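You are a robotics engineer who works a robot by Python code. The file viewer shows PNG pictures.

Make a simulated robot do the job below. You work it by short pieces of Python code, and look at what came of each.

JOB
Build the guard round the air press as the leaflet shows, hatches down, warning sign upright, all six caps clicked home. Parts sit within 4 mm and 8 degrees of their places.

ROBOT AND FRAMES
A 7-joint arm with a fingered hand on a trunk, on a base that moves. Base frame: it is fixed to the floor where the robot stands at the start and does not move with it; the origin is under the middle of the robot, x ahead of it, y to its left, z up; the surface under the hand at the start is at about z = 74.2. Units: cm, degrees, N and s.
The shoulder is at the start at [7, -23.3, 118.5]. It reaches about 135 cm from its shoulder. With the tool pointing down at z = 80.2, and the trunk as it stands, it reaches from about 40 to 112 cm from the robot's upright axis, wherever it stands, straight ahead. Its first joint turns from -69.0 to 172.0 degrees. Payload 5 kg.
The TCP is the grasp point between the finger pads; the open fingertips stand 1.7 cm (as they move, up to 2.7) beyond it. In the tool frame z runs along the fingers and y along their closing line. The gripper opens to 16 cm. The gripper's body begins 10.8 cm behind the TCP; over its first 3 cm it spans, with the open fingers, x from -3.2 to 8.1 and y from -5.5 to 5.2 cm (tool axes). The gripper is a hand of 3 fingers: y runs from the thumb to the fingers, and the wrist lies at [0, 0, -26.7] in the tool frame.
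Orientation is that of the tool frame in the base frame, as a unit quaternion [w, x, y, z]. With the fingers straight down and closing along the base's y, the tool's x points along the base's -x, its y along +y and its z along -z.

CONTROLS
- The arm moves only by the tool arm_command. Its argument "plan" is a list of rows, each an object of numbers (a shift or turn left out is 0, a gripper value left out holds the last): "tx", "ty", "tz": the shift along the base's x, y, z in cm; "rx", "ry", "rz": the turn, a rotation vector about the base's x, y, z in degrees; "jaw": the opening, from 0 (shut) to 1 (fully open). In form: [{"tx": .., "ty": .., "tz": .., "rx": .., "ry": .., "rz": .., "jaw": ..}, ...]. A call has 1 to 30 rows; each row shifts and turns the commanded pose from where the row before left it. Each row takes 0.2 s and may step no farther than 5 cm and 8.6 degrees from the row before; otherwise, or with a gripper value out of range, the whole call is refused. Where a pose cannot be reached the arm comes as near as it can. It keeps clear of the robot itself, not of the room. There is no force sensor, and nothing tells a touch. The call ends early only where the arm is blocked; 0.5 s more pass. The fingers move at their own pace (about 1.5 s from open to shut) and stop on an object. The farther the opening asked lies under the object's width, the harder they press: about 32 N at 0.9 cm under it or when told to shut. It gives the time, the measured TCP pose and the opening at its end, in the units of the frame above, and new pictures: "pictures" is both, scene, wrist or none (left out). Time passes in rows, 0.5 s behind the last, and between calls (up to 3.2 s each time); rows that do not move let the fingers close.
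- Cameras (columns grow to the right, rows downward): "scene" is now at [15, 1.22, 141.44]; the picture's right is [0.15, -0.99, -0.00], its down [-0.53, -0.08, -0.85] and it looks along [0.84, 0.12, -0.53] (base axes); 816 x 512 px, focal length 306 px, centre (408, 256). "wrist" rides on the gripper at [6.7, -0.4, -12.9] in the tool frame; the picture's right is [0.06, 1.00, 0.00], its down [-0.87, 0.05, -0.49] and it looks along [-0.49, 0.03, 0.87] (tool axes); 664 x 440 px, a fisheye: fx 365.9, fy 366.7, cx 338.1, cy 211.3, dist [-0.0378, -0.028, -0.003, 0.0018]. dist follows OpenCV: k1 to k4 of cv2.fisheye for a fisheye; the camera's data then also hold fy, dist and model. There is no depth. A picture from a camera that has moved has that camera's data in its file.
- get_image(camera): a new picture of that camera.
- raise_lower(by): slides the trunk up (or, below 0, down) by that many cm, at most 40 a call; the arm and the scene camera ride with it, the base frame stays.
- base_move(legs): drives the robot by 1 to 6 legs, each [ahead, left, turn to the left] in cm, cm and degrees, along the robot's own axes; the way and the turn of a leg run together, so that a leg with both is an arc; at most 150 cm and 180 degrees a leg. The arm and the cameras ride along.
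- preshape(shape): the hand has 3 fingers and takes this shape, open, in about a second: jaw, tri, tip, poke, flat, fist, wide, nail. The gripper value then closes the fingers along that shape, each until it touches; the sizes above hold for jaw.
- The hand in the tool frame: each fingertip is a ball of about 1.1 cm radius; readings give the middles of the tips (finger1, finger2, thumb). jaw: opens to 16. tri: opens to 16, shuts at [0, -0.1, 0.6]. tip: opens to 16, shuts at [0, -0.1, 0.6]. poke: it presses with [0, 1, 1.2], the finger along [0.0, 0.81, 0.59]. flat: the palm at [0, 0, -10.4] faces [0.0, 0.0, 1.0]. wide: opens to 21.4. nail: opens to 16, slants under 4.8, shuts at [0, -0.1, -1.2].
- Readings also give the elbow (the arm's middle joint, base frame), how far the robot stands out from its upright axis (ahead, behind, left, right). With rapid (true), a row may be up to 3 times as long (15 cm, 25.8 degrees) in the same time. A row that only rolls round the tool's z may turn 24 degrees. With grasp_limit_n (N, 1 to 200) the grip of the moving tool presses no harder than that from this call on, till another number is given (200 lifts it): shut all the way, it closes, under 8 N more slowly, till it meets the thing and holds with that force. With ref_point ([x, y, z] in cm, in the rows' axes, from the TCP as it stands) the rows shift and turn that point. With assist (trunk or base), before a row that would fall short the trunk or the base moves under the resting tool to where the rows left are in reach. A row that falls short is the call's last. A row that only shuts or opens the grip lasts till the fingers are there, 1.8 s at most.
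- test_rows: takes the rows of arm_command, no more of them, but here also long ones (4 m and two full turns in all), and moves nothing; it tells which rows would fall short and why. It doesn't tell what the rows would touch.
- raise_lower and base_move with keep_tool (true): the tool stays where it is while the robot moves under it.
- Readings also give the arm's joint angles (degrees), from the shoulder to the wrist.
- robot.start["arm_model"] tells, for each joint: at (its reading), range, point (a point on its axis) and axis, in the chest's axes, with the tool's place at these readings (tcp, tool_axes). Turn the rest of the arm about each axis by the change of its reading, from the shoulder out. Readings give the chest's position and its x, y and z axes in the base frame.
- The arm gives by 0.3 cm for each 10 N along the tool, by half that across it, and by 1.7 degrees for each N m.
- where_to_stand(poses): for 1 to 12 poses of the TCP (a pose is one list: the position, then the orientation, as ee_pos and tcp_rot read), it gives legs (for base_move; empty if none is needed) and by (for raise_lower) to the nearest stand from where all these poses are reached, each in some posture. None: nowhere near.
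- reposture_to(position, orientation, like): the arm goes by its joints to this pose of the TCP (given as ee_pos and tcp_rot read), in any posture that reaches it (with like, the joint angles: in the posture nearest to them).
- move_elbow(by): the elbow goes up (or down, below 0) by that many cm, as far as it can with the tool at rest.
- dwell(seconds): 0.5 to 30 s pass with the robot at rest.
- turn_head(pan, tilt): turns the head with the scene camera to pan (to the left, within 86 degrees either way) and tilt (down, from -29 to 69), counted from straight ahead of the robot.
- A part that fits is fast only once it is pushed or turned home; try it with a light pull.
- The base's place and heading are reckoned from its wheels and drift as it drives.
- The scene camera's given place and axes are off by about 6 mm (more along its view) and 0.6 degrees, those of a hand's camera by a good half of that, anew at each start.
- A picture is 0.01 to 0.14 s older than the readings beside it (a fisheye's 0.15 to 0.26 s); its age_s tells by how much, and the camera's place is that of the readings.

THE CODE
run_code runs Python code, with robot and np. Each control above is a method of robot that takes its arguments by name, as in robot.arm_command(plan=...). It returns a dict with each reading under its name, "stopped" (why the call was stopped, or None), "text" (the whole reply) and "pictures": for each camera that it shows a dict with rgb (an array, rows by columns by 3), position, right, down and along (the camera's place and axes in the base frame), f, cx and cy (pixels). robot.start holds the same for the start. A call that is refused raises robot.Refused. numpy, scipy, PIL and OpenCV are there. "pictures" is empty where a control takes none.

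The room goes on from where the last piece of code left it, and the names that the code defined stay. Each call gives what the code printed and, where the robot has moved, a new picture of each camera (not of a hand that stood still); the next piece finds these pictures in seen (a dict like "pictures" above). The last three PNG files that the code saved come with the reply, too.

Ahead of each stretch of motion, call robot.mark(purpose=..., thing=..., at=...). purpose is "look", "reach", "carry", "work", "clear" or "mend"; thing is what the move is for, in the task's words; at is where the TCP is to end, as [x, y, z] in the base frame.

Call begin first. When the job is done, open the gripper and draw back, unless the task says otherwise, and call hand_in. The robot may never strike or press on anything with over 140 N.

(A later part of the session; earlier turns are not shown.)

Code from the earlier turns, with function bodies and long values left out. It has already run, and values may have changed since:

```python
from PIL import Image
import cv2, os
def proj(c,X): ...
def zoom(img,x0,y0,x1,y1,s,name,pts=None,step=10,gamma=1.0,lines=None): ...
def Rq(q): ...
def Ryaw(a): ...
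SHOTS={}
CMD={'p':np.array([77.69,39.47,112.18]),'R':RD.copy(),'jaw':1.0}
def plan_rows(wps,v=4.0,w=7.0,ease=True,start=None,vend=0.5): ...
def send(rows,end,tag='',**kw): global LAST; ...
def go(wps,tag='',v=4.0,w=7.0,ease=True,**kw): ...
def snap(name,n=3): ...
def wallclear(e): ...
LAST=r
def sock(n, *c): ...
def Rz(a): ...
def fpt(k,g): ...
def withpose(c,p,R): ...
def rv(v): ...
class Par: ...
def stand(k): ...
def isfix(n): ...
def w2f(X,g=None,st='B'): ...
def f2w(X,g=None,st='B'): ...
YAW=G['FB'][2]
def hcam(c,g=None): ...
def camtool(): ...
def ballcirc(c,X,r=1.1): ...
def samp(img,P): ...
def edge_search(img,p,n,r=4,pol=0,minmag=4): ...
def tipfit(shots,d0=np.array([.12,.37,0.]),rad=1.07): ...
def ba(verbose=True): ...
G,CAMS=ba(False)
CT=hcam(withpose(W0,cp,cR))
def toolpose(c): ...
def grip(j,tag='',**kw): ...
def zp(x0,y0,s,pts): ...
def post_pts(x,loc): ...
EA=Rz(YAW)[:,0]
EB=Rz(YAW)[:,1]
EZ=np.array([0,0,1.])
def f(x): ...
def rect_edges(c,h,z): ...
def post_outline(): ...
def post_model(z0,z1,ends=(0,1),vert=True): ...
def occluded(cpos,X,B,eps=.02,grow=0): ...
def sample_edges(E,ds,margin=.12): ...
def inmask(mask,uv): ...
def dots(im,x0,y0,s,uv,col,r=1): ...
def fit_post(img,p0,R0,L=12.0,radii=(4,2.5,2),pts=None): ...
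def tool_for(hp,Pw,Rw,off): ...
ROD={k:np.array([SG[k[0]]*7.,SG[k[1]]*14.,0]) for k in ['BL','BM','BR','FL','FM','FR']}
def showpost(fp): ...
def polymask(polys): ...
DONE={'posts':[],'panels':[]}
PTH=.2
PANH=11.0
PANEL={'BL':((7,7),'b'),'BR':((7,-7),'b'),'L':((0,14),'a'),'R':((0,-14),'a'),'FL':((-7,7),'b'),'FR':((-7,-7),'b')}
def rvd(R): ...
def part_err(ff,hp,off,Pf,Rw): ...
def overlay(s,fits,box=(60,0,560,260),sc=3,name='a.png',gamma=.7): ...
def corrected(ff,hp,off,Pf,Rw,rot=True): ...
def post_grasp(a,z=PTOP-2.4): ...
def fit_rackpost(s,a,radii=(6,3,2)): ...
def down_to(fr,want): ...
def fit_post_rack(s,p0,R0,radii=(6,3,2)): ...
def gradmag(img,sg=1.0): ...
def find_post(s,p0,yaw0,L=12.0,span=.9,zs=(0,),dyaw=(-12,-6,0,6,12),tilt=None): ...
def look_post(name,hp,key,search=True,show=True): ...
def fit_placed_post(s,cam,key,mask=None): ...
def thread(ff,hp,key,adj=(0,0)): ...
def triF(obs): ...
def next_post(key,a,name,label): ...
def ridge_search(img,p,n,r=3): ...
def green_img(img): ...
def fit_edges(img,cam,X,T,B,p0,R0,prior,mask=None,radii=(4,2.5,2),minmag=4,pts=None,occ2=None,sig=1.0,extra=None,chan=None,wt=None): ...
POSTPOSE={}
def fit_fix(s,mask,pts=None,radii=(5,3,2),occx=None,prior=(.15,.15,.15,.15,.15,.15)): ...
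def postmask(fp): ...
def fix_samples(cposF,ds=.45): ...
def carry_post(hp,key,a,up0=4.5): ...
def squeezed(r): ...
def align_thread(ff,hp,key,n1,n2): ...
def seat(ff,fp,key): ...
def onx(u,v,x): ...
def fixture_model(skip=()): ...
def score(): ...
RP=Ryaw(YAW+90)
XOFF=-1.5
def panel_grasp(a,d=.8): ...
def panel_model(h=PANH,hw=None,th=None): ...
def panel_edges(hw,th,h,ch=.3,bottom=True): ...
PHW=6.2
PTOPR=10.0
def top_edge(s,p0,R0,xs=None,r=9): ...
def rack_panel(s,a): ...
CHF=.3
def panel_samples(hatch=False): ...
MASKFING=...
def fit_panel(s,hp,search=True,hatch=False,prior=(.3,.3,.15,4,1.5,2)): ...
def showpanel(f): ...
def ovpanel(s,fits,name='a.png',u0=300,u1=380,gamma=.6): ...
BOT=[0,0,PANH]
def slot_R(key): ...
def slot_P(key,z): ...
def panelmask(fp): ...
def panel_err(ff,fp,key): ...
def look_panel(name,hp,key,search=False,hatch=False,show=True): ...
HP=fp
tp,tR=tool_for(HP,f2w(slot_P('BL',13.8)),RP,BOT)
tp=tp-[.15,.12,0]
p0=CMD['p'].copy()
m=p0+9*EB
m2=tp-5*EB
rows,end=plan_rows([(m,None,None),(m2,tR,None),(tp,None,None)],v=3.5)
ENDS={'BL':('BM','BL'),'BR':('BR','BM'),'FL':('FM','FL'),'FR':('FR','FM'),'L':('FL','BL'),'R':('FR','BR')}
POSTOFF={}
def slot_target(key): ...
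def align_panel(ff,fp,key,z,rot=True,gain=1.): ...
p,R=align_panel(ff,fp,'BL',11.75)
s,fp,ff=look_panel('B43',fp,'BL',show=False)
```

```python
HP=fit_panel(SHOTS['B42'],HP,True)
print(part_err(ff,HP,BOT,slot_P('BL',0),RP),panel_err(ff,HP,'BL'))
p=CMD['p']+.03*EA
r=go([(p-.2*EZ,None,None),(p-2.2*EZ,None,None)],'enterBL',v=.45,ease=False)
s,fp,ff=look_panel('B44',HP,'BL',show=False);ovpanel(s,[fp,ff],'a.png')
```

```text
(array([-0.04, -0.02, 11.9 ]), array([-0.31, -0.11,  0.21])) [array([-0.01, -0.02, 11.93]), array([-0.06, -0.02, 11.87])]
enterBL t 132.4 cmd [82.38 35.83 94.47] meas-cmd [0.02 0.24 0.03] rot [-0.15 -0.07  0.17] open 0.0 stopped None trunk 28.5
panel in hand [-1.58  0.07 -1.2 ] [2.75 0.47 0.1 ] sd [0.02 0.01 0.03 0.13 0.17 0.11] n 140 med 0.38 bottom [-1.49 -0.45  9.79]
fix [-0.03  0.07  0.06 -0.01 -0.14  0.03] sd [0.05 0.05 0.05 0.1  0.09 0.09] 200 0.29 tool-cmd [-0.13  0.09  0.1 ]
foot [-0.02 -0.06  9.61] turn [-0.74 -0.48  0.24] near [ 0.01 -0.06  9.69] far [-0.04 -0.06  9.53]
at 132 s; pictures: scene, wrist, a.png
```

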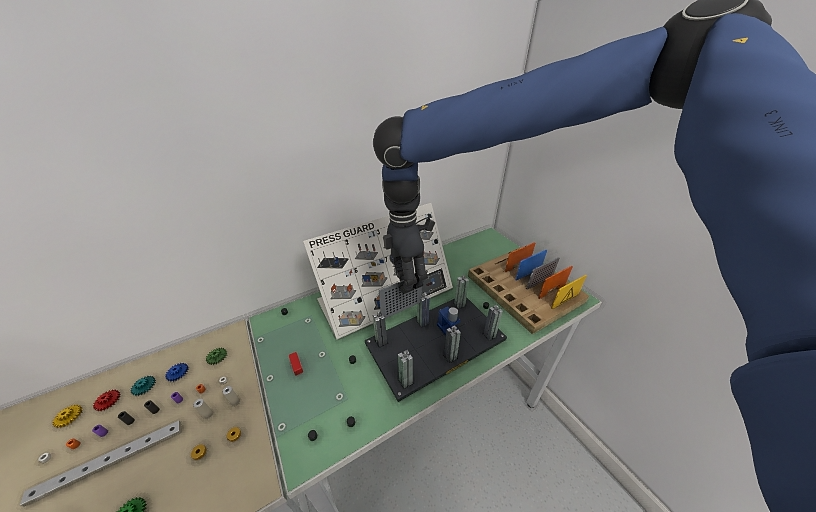

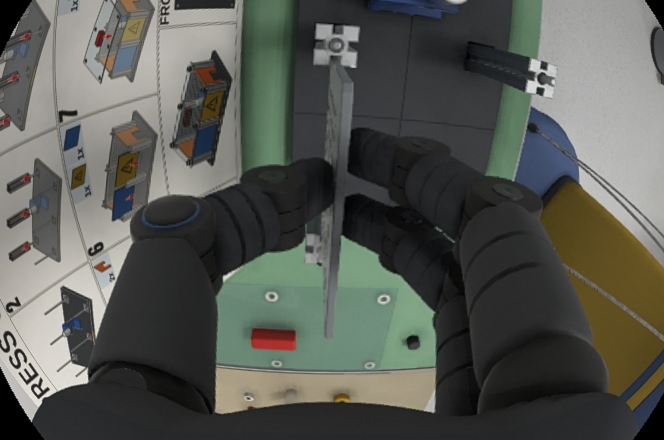

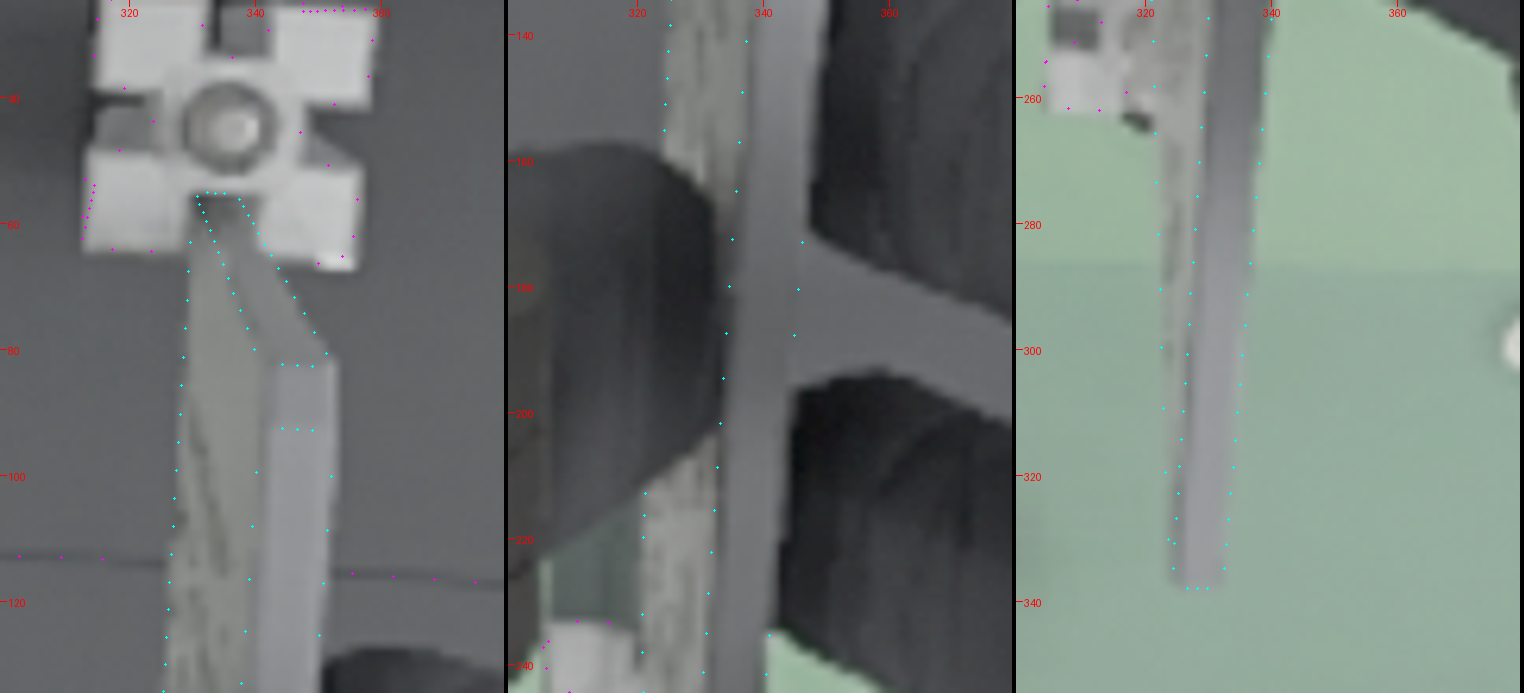

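```python
def seat_panel(ff,fp,key,zend=.05):
    c,Rw=slot_target(key)
    e,er=part_err(ff,fp,BOT,c,Rw);eg,_=part_err(ff,fp,[0,0,1.4],c,Rw)
    d=np.clip(-eg[:2]*.7,-.12,.12)
    p=CMD['p']+d[0]*EA+d[1]*EB;h=e[2]-zend
    rows1,e1=plan_rows([(p-1.2*EZ,None,None),(p-(h-1.0)*EZ,None,None)],v=1.8)
    rows2,e2=plan_rows([(p-h*EZ,None,None)],v=.5,ease=False,start=e1)
    return send(rows1+rows2,e2,'seat'+key)
r=seat_panel(ff,dict(p=HP['p'],R=HP['R']@rv([.25,0,0])),'BL')
s,fp,ff=look_panel('B45',HP,'BL',show=False);overlay(s,[ff,fp],(200,0,620,400),2.6)
```

```text
seatBL t 134.4 cmd [82.44 35.77 85.01] meas-cmd [-0.06  0.22  0.29] rot [-0.15 -0.07  0.17] open 0.0 stopped None trunk 28.5
panel in hand [-1.53  0.08 -1.26] [2.75 0.17 0.18] sd [0.03 0.01 0.04 0.15 0.27 0.12] n 134 med 0.53 bottom [-1.49 -0.44  9.73]
fix [-0.08  0.09  0.06 -0.   -0.09  0.05] sd [0.03 0.03 0.03 0.1  0.08 0.07] 193 0.43 tool-cmd [-0.18  0.1   0.14]
foot [-0.02 -0.11  0.26] turn [-0.47 -0.46  0.11] near [-0.   -0.11  0.31] far [-0.03 -0.11  0.21]
at 134 s; pictures: scene, wrist, a.png
```

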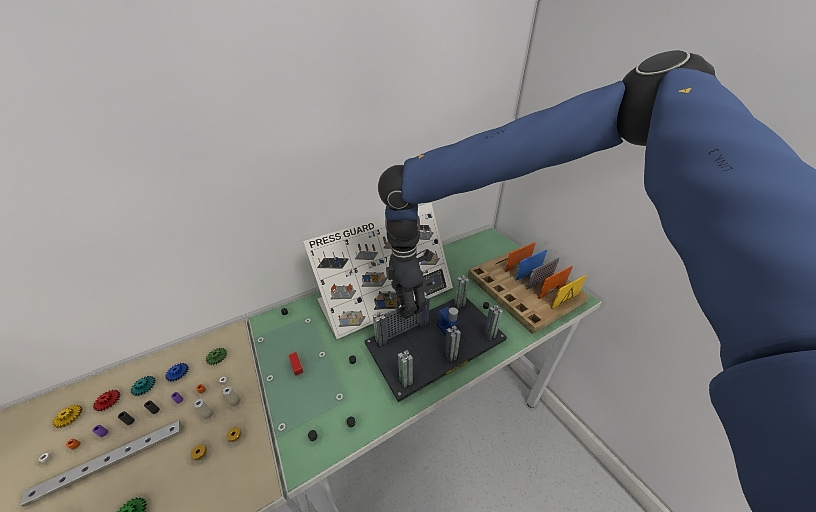

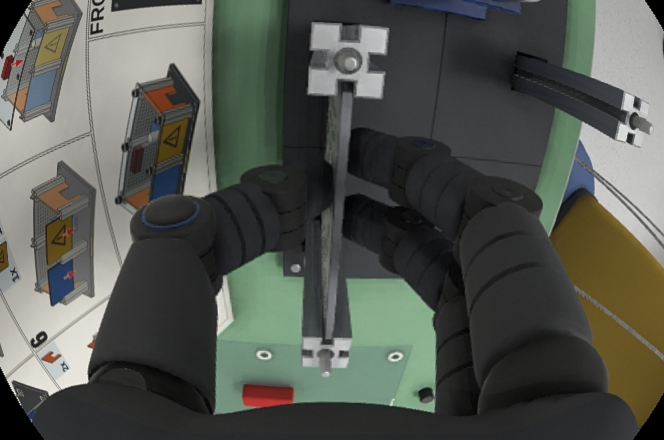

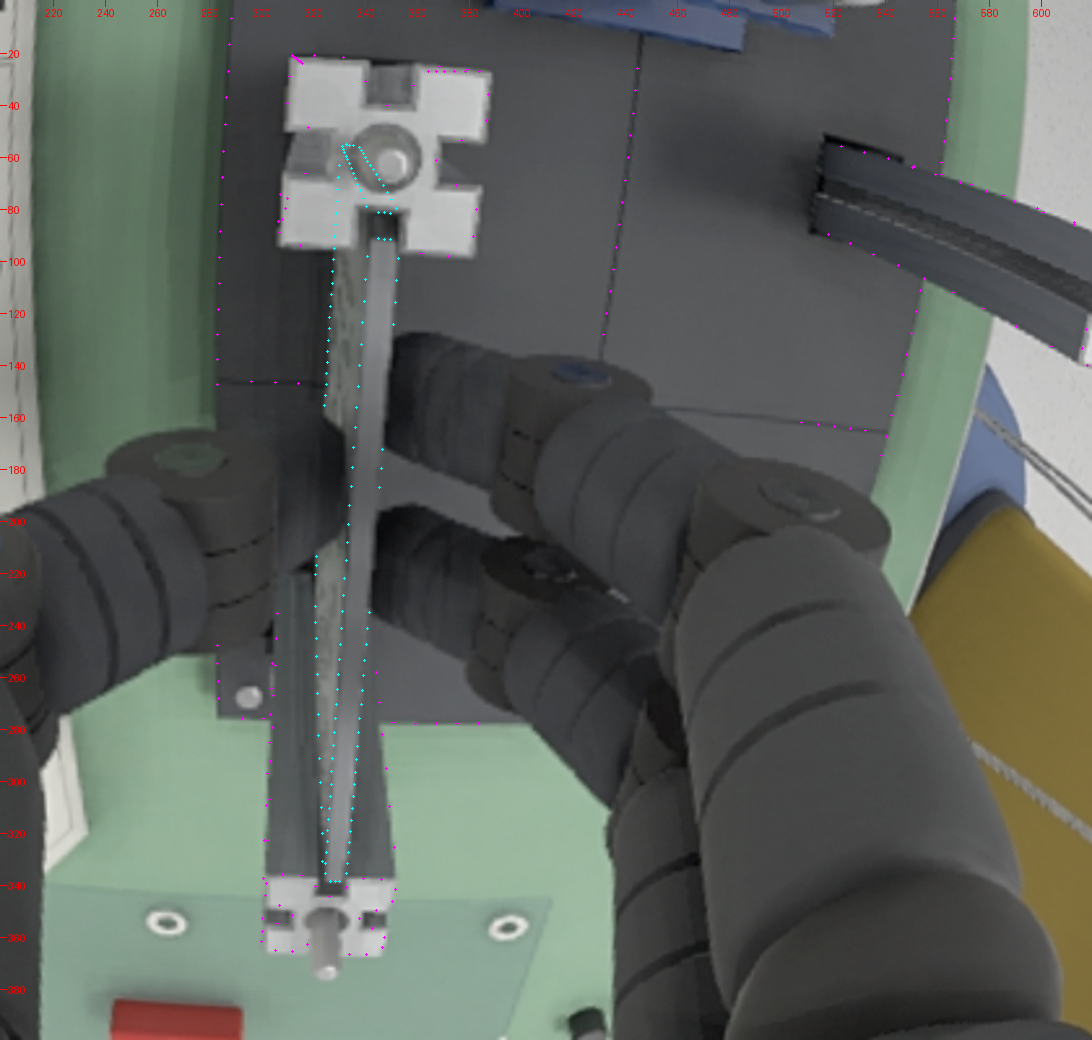

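```python
def next_panel(key,a,name,label,opening=1.9,d=.9):
    robot.mark(purpose='clear',thing='panel in the %s slots'%key,at=list(CMD['p']+5*EZ))
    grip(opening/16,'rel');DONE['panels'].append(key)
    pg=f2w([a+.05,-42.48,PTOPR-d])-RP@np.array([XOFF,0,0])-[.08,.1,0]
    robot.mark(purpose='reach',thing=label,at=list(pg))
    p0=CMD['p'].copy();dd=pg-p0;dd[2]=0;dd/=np.linalg.norm(dd)
    R1=CMD['R']
    r=go([(p0+4.5*EZ,None,None),(p0+6.5*EZ+3*dd,None,None),(pg+7*EZ-3.5*dd,RP,None),(pg+4.5*EZ,RP,None)],'pre',v=4.3,w=8);print('wall',wallclear(np.array(r['elbow'])),r['joint angles'])
    s=snap(name);fr=rack_panel(s,a)
    E,B=panel_edges(6.2,.2,8.5,bottom=False)
    fr['uv']=np.vstack([proj(CT,fr['p']+np.linspace(e[0],e[1],12)@fr['R'].T) for e in E]);ovpanel(s,[fr])
    return s,fr
s,fr=next_panel('BL',0,'B46','second mesh panel',1.6,.7)
print(LAST['fingertips'])
```

```text
rel t 135.6 cmd [82.44 35.77 85.01] meas-cmd [-0.11  0.2   0.02] rot [-0.15 -0.07  0.17] open 1.5 stopped None trunk 28.5
pre t 138.9 cmd [ 82.02 -14.14  88.95] meas-cmd [-0.27  0.11  0.22] rot [ 0.23  0.26 -0.06] open 1.5 stopped None trunk 28.5
wall 27.88459387120414 [110.2, 45.6, -129.5, 76.6, -69.0, 19.2, -86.2]
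rack panel pred [-1.4  -0.52  3.8 ] found [-1.4  -0.49  3.8 ] [0.17 0.3  0.33] 0.95
[[1.51, 1.91, 0.72], [-1.49, 1.93, 0.62], [0.01, -2.01, 0.52]]
at 139 s; pictures: scene, wrist, a.png
```

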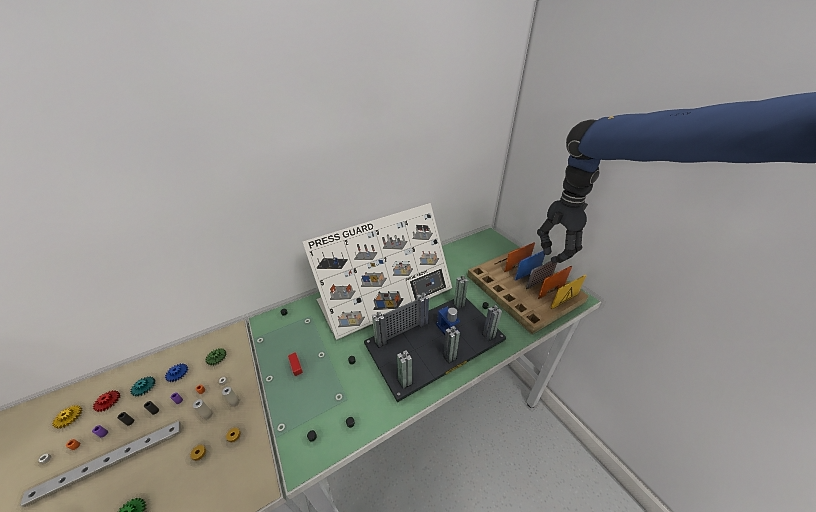

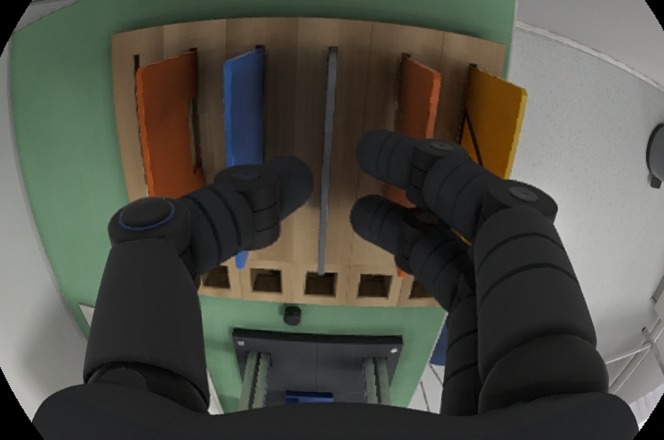

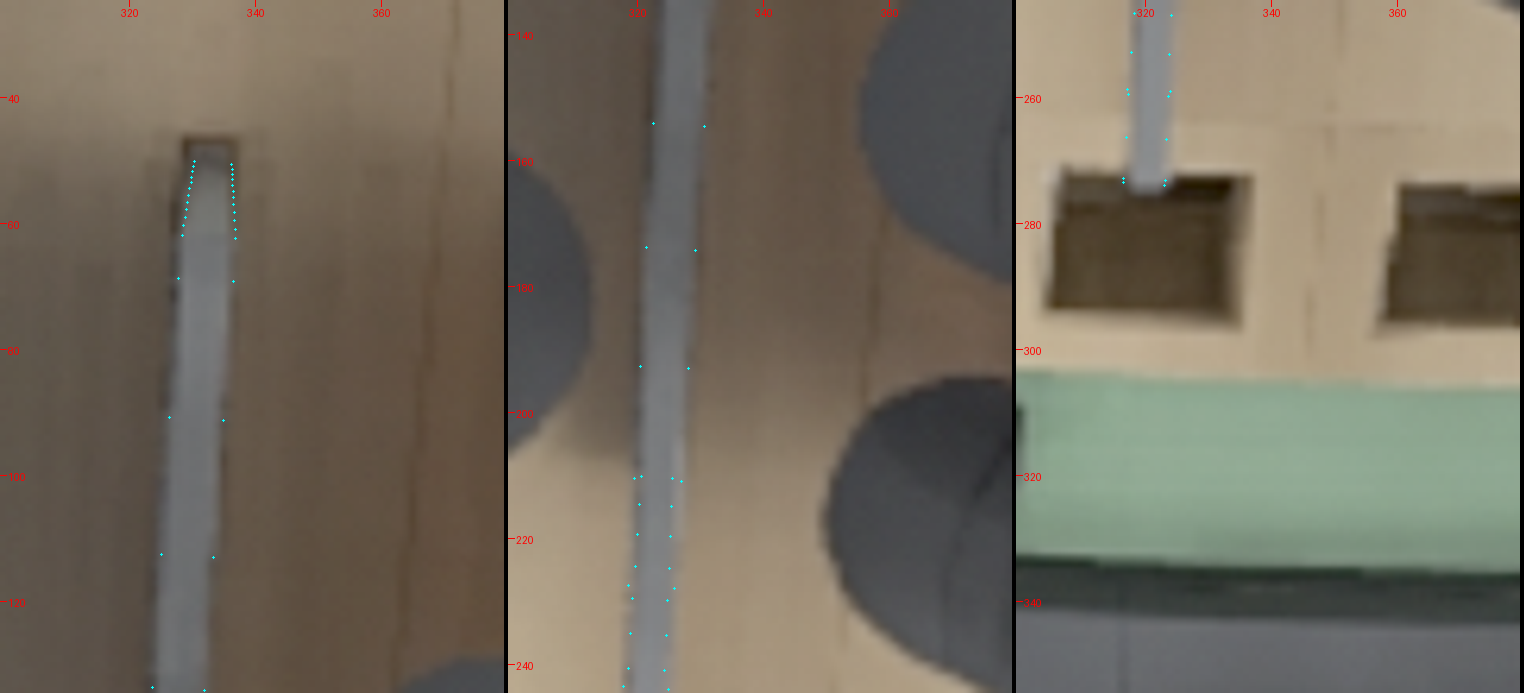

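```python
def take_panel(fr,d,name,label,dest,hatch=False):
    go(down_to(fr,[XOFF,-.03,-d]),'down',v=2)
    r=send([dict(jaw=0)]*3,dict(jaw=0),'grip',grasp_limit_n=20);print(r['fingertips'])
    t=r['fingertips']
    if t[0][1]-t[2][1]>2.35: r=send([dict(jaw=0)]*2,{},'hold');print(r['fingertips'])
    robot.mark(purpose='carry',thing=label,at=list(f2w(slot_P(dest,10.1))))
    p0=CMD['p'].copy()
    go([(p0+4*EZ,None,None),(p0+8*EZ+3*EB,None,None)],'lift',v=2.5)
    s=snap(name);fp=fit_panel(s,dict(p=np.array([XOFF-.08,.05,-d-.2]),R=np.eye(3)),hatch=hatch);showpanel(fp);ovpanel(s,[fp])
    return s,fp
s,fp=take_panel(fr,.6,'B47','second mesh panel to the back right slots','BR')
```

```text
down t 139.9 cmd [ 82.49 -14.18  84.55] meas-cmd [-0.21  0.31 -0.02] rot [ 0.14  0.33 -0.06] open 1.5 stopped None trunk 28.5
grip t 141.4 cmd [ 82.49 -14.18  84.55] meas-cmd [-0.23  0.3  -0.02] rot [ 0.14  0.33 -0.06] open 0.0 stopped None trunk 28.5
[[1.49, 1.01, 0.54], [-1.42, 1.13, 0.63], [0.01, -0.96, 0.37]]
lift t 142.9 cmd [ 82.08 -11.2   92.55] meas-cmd [-0.17  0.18 -0.03] rot [ 0.06  0.25 -0.14] open 0.0 stopped None trunk 28.5
panel in hand [-1.37 -0.01 -0.91] [ 2.    0.2  -0.25] sd [0.03 0.01 0.03 0.11 0.19 0.1 ] n 145 med 0.27 bottom [-1.34 -0.39 10.08]
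at 143 s; pictures: scene, wrist, a.png
```

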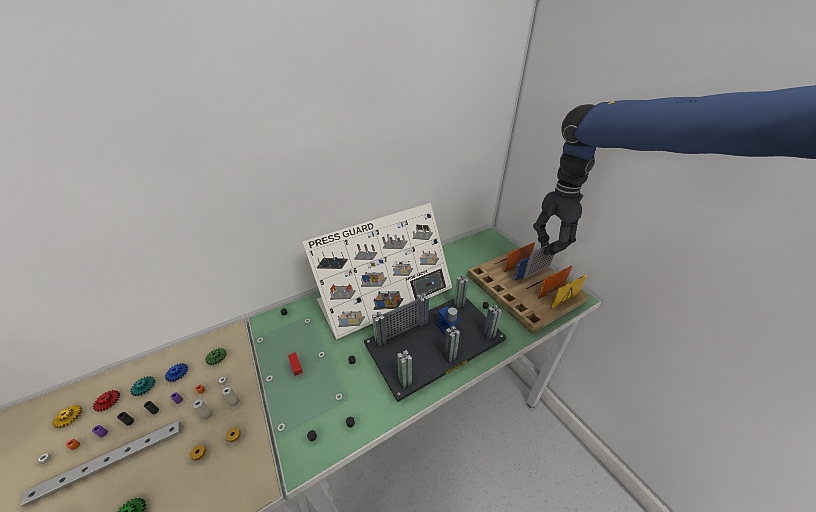

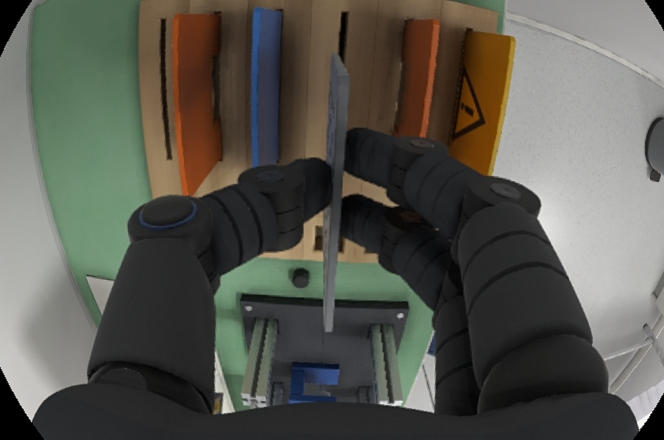

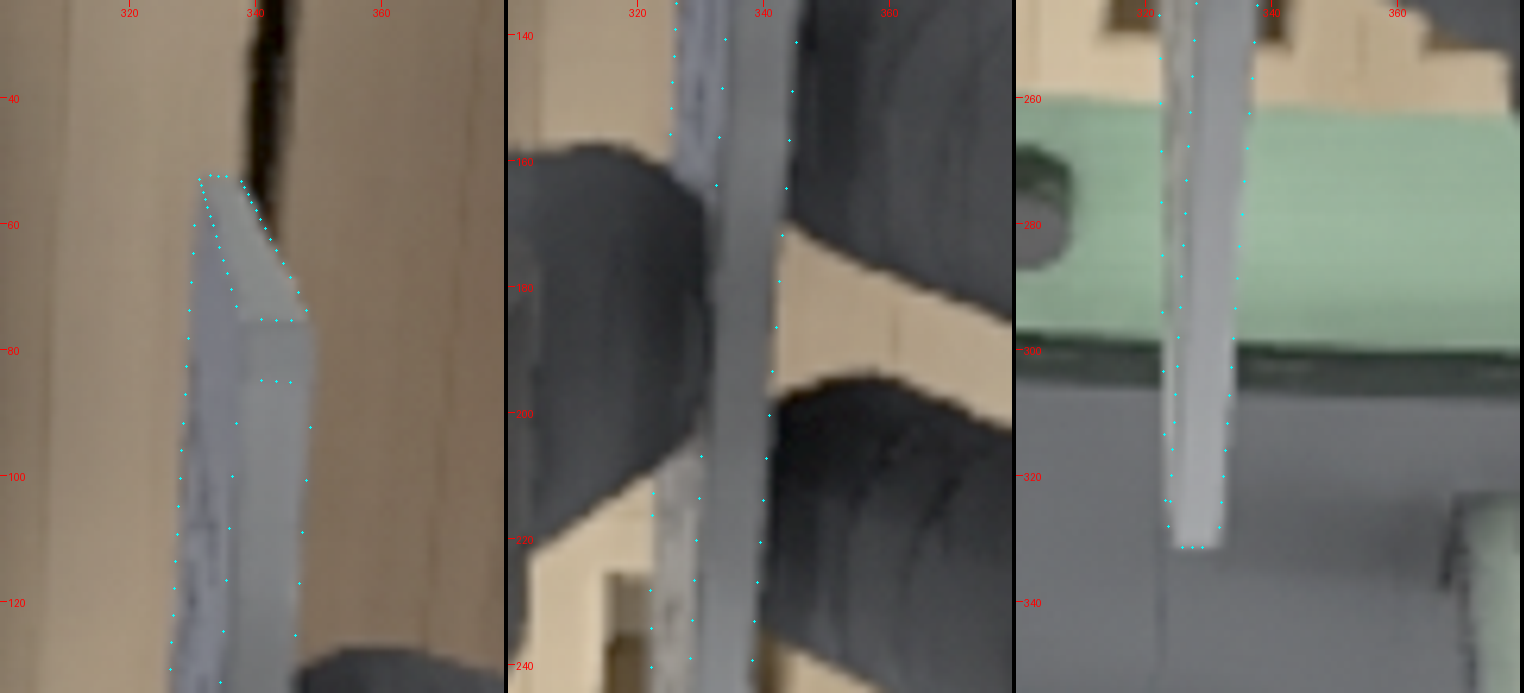

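```python
def carry_panel(hp,key,bias=(0,.12,.05)):
    tp,tR=tool_for(hp,f2w(slot_P(key,13.6)),slot_R(key),BOT);tp=tp-bias
    p0=CMD['p'].copy();m=p0+8*EB;m[2]=tp[2]+.8;d=tp-m;d[2]=0;m2=tp-d*min(.4,4/np.linalg.norm(d));m2[2]=tp[2]+.8
    rows,end=plan_rows([(m,None,None),(m2,tR,None),(tp,None,None)],v=3.5,w=7)
    return send(rows+[dict(tx=0.)],end,'over'+key)
HP=fp
r=carry_panel(HP,'BR')
s,fp,ff=look_panel('B48',HP,'BR')
mk=panelmask(fp)
for k in ('BR','FR'): f1=fit_placed_post(s,ff['cam'],k,mk);POSTPOSE[k]=rvd(f1['R']@Ryaw(YAW).T)[2]
```

```text
overBR t 145.8 cmd [84.14 22.06 98.79] meas-cmd [ 0.02 -0.02 -0.16] rot [ 0.04 -0.3   0.19] open 0.0 stopped None trunk 28.5
panel in hand [-1.36 -0.02 -1.11] [ 2.14  0.76 -0.52] sd [0.03 0.01 0.03 0.12 0.21 0.11] n 146 med 0.41 bottom [-1.22 -0.43  9.88]
fix [-0.02  0.08 -0.03  0.03 -0.08 -0.01] sd [0.06 0.06 0.06 0.09 0.1  0.06] 260 0.37 tool-cmd [-0.02 -0.12 -0.1 ]
foot [-0.02 -0.35 13.65] turn [-0.53 -0.13  0.46] near [ 0.03 -0.35 13.71] far [-0.07 -0.35 13.59]
BR top [ 0.01 -0.02 11.12] turn [-0.2  -0.05 -2.4 ] sd [0.02 0.01 0.23] 85 0.07
FR top [-0.04  0.01 11.24] turn [ 0.1  -0.27 -1.32] sd [0.08 0.02 0.15] 99 0.42
at 146 s; pictures: scene, wrist, b.png, a.png
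```

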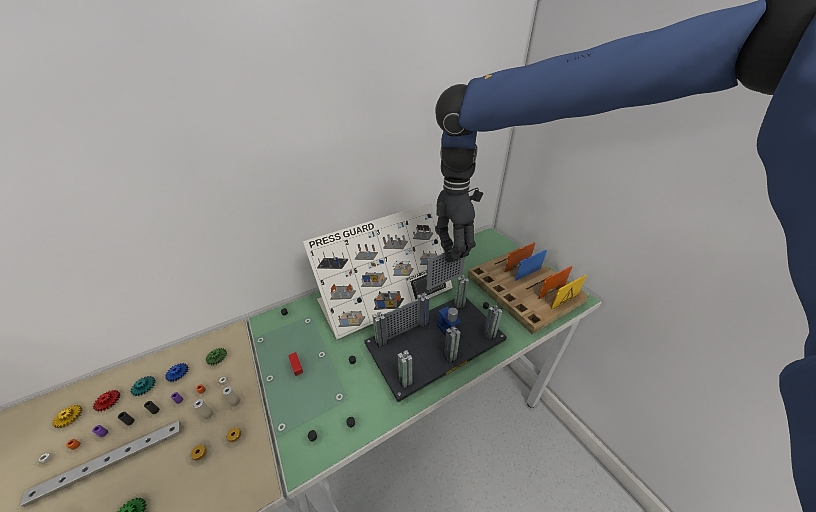

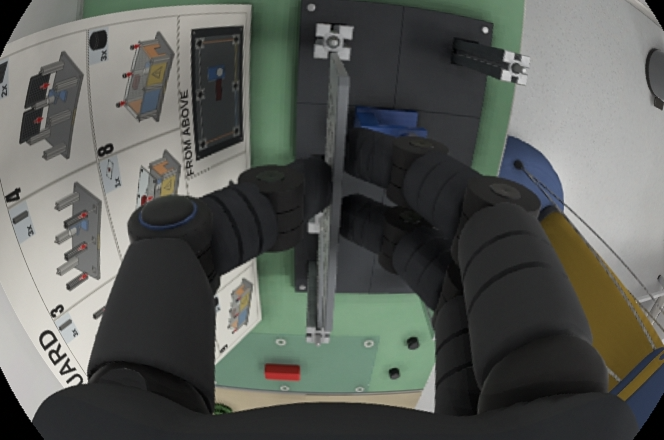

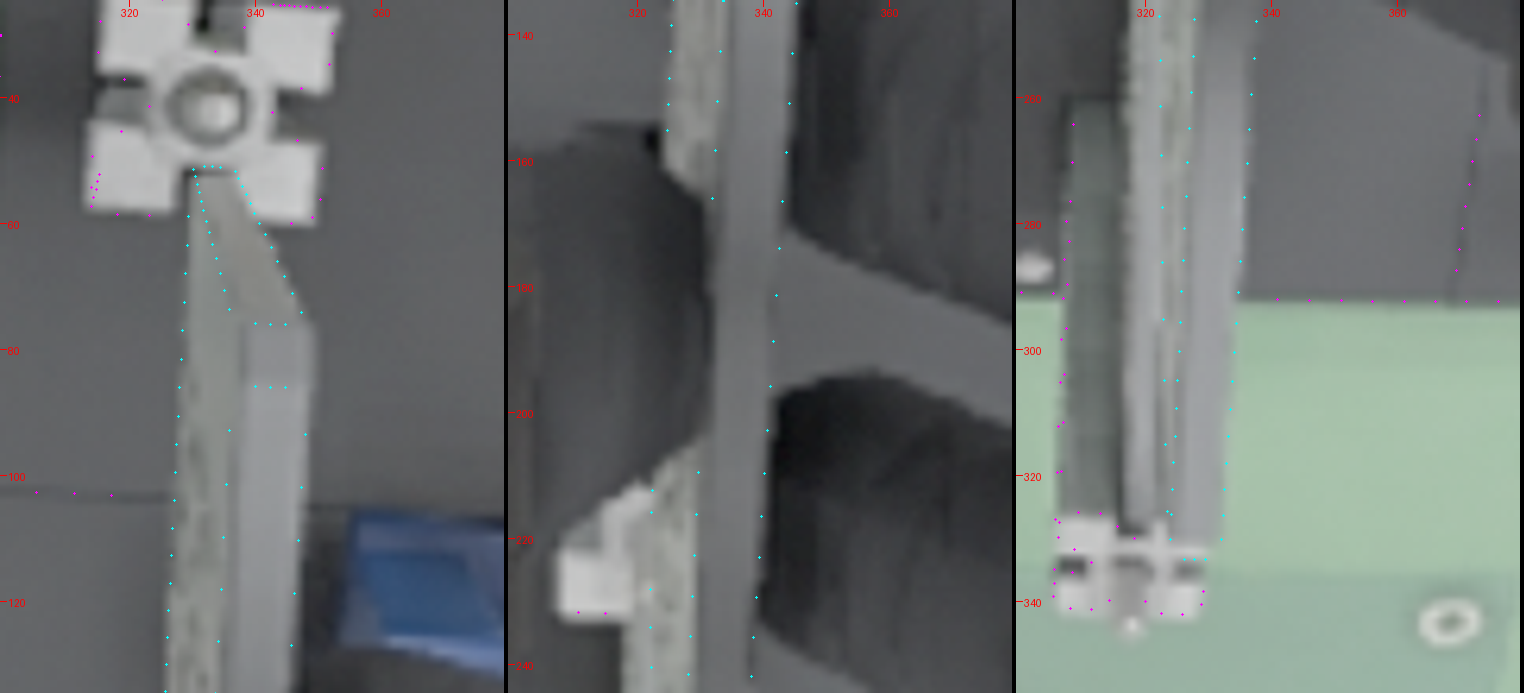

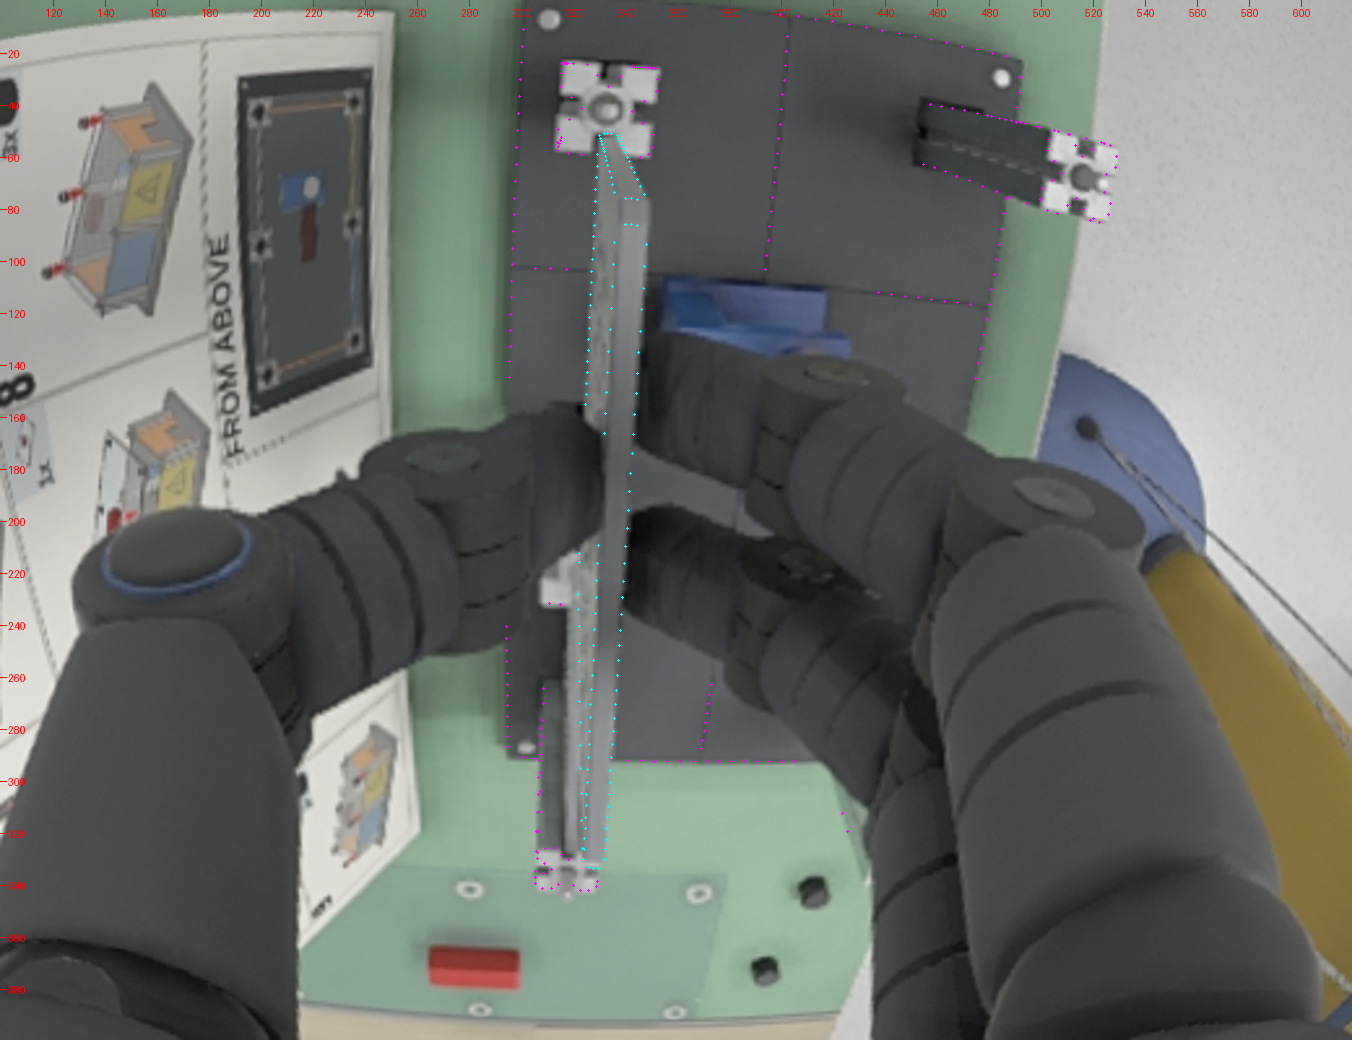

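```python
LOCK=(.003,.3,.003,4,.02,2)
def look_panel(name,hp,key,search=False,hatch=False,show=True,lock=True,s=None):
    s=s or snap(name);fp=fit_panel(s,hp,search,hatch,LOCK) if lock else fit_panel(s,hp,search,hatch);showpanel(fp)
    ff=fit_fix(s,panelmask(fp));print('fix',ff['x'],ff['n'],round(ff['med'],2),'tool-cmd',ff['tp']-CMD['p'])
    c,Rw=slot_target(key)
    e=part_err(ff,fp,BOT,c,Rw);print('foot',e[0],'turn',e[1])
    if show: ovpanel(s,[fp,ff],'a.png')
    return s,fp,ff
s,fp,ff=look_panel('B48',HP,'BR',s=s,show=False)
p,R=align_panel(ff,fp,'BR',11.7)
r=go([(p+1.2*EZ,R,None),(p,None,None)],'alignBR',v=.8,ease=False)
s,fp,ff=look_panel('B49',fp,'BR')
```

```text
panel in hand [-1.37 -0.01 -0.91] [ 2.12  0.2  -0.46] sd [0.   0.01 0.   0.12 0.02 0.1 ] n 146 med 0.39 bottom [-1.34 -0.42 10.08]
fix [-0.01  0.08 -0.01  0.02 -0.07 -0.01] 264 0.38 tool-cmd [-0.03 -0.12 -0.11]
foot [-0.06 -0.23 13.44] turn [ 0.03 -0.12  0.14]
alignBR t 146.8 cmd [84.18 22.3  97.05] meas-cmd [-0.    0.2   0.06] rot [ 0.16 -0.33  0.33] open 0.0 stopped None trunk 28.5
panel in hand [-1.37 -0.01 -0.91] [ 2.17  0.2  -0.44] sd [0.   0.01 0.   0.14 0.02 0.11] n 143 med 0.37 bottom [-1.34 -0.43 10.08]
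fix [-0.   -0.03 -0.28 -0.15 -0.06  0.  ] 263 0.4 tool-cmd [-0.08  0.04  0.21]
foot [ 0.01  0.19 12.02] turn [ 0.14 -0.23  0.15]
at 147 s; pictures: scene, wrist, a.png
```

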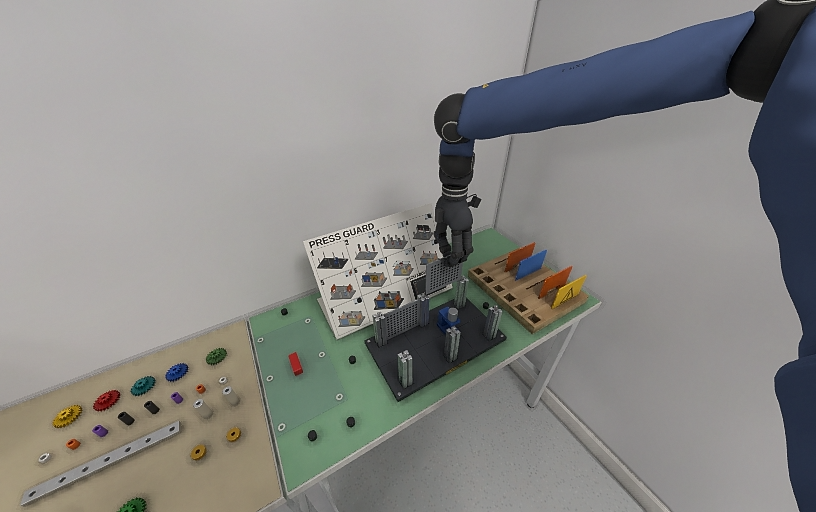

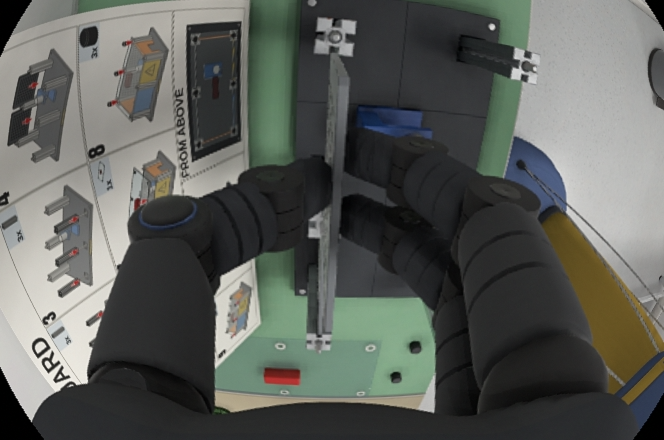

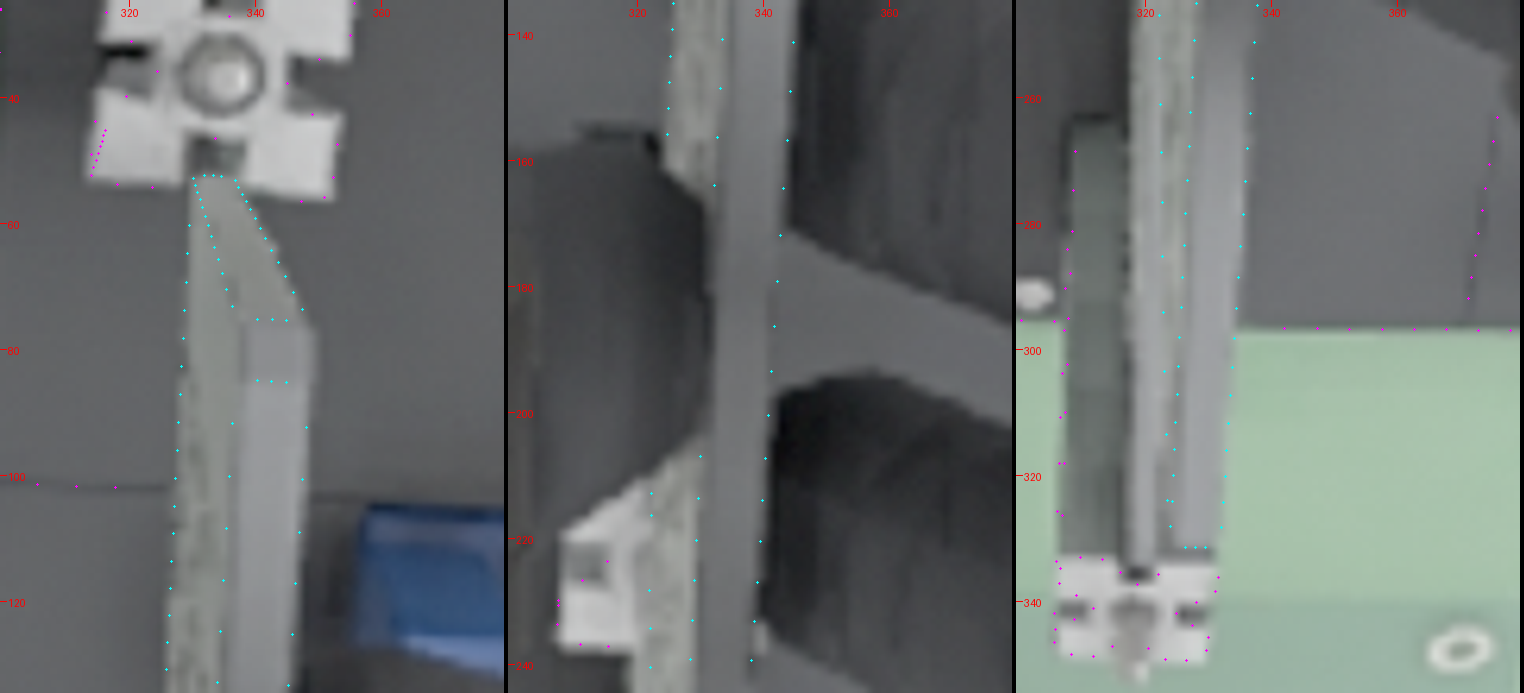

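```python
def enter_panel(ff,fp,key,name,hatch=False):
    p,R=align_panel(ff,fp,key,11.6,rot=False,gain=.8)
    go([(p,None,None),(p-2.0*EZ,None,None)],'enter'+key,v=.45,ease=False)
    return look_panel(name,fp,key,hatch=hatch)
s,fp,ff=enter_panel(ff,fp,'BR','B50')
```

```text
enterBR t 148.3 cmd [84.2  22.15 94.63] meas-cmd [0.02 0.2  0.07] rot [ 0.08 -0.42  0.33] open 0.0 stopped None trunk 28.5
panel in hand [-1.37 -0.01 -0.91] [ 2.11  0.2  -0.46] sd [0.   0.01 0.   0.13 0.02 0.11] n 141 med 0.33 bottom [-1.34 -0.42 10.08]
fix [ 0.05  0.06 -0.16 -0.1  -0.13  0.07] 277 0.38 tool-cmd [-0.14  0.1   0.13]
foot [-0.07  0.1   9.52] turn [ 0.12 -0.17  0.16]
at 148 s; pictures: scene, wrist, a.png
```

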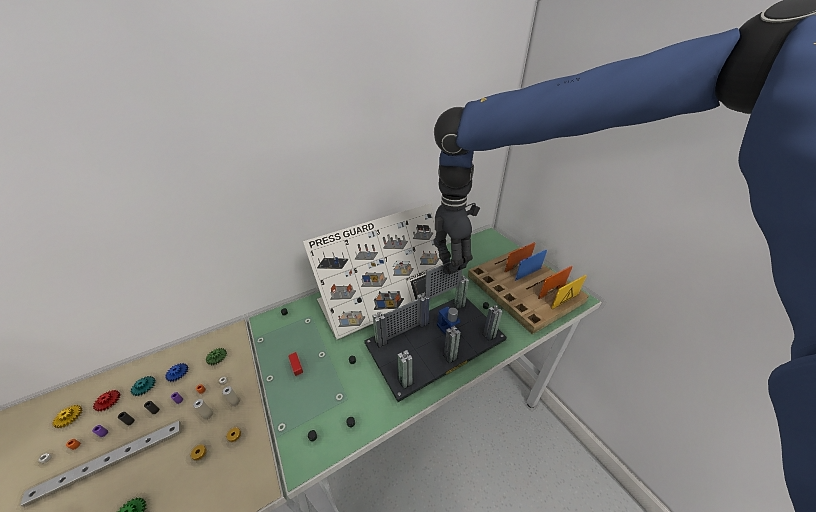

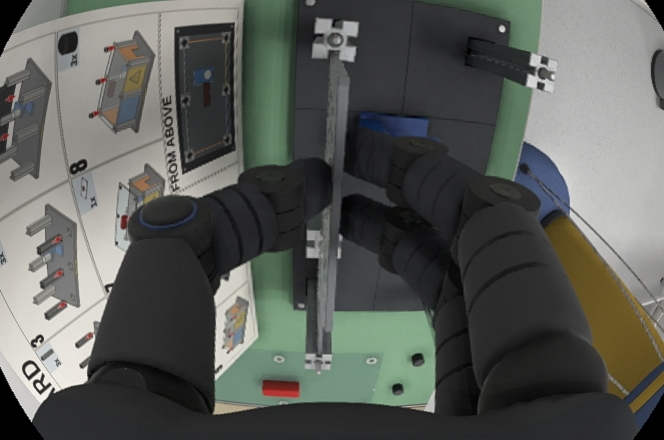

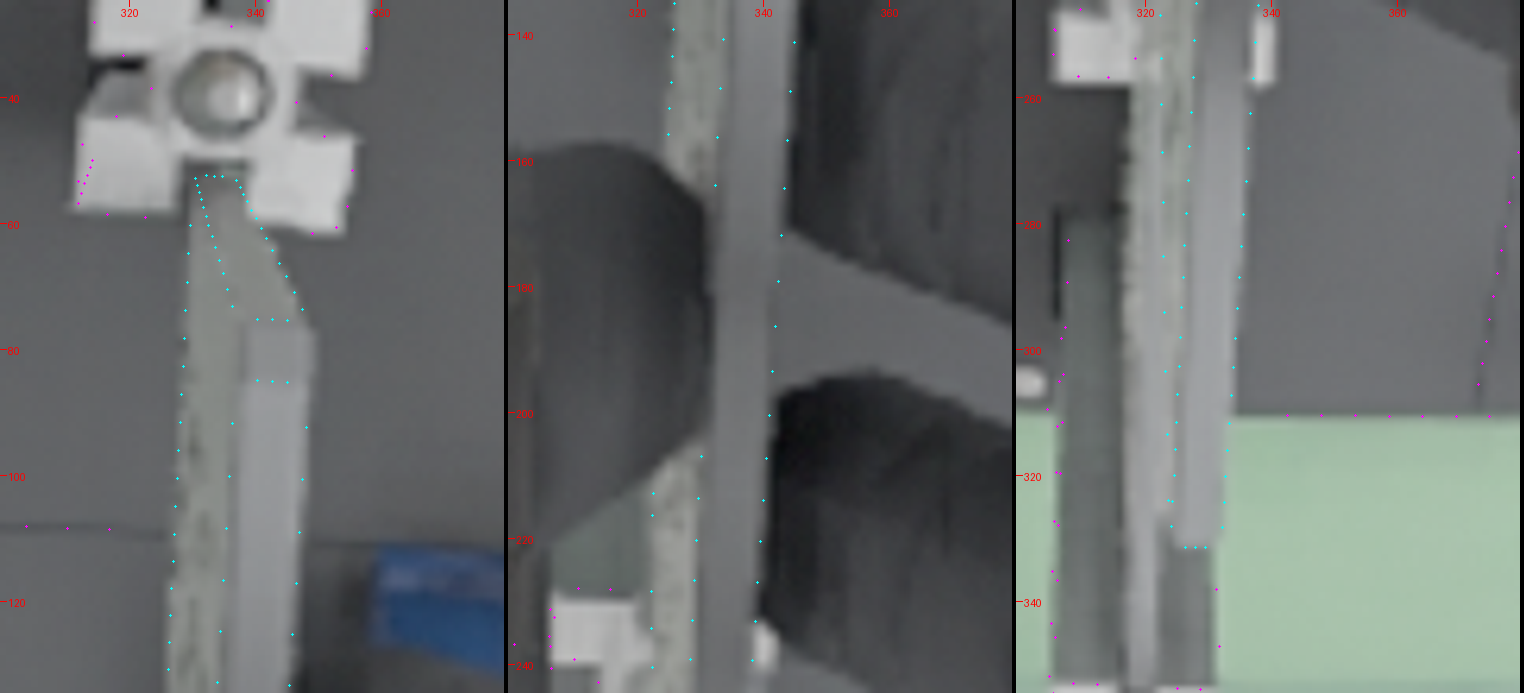

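```python
r=seat_panel(ff,fp,'BR',.1)
s,fp,ff=look_panel('B51',fp,'BR',show=False)
zoom(s['wrist']['rgb'],250,0,450,400,2.5,'b.png',gamma=.7,step=0)
e=part_err(ff,fp,BOT,slot_P('BR',0),RP)[0];assert e[2]<.45 and fp['med']<.7
s,fr=next_panel('BR',10,'B52','first hatch panel',1.7,.7)
```

```text
seatBR t 150.1 cmd [84.27 22.1  85.2 ] meas-cmd [0.08 0.13 0.18] rot [ 0.16 -0.33  0.33] open 0.0 stopped None trunk 28.5
panel in hand [-1.37 -0.01 -0.91] [ 2.16  0.2  -0.46] sd [0.   0.01 0.   0.14 0.02 0.11] n 143 med 0.45 bottom [-1.34 -0.42 10.08]
fix [ 0.03  0.12 -0.16 -0.04 -0.05  0.09] 274 0.35 tool-cmd [-0.15  0.12  0.25]
foot [0.01 0.07 0.22] turn [ 0.12 -0.24  0.16]
rel t 151.3 cmd [84.27 22.1  85.2 ] meas-cmd [-0.06  0.26  0.06] rot [ 0.16 -0.33  0.33] open 1.7 stopped None trunk 28.5
pre t 154.1 cmd [ 91.93 -12.79  88.95] meas-cmd [-0.12  0.12  0.11] rot [ 0.24  0.1  -0.06] open 1.67 stopped None trunk 28.5
wall 32.646802120666855 [105.7, 33.8, -130.7, 60.1, -68.0, 26.7, -89.0]
rack panel pred [-1.48 -0.25  3.72] found [-1.48 -0.27  3.72] [0.01 0.22 0.05] 0.96
at 154 s; pictures: scene, wrist, b.png, a.png
```

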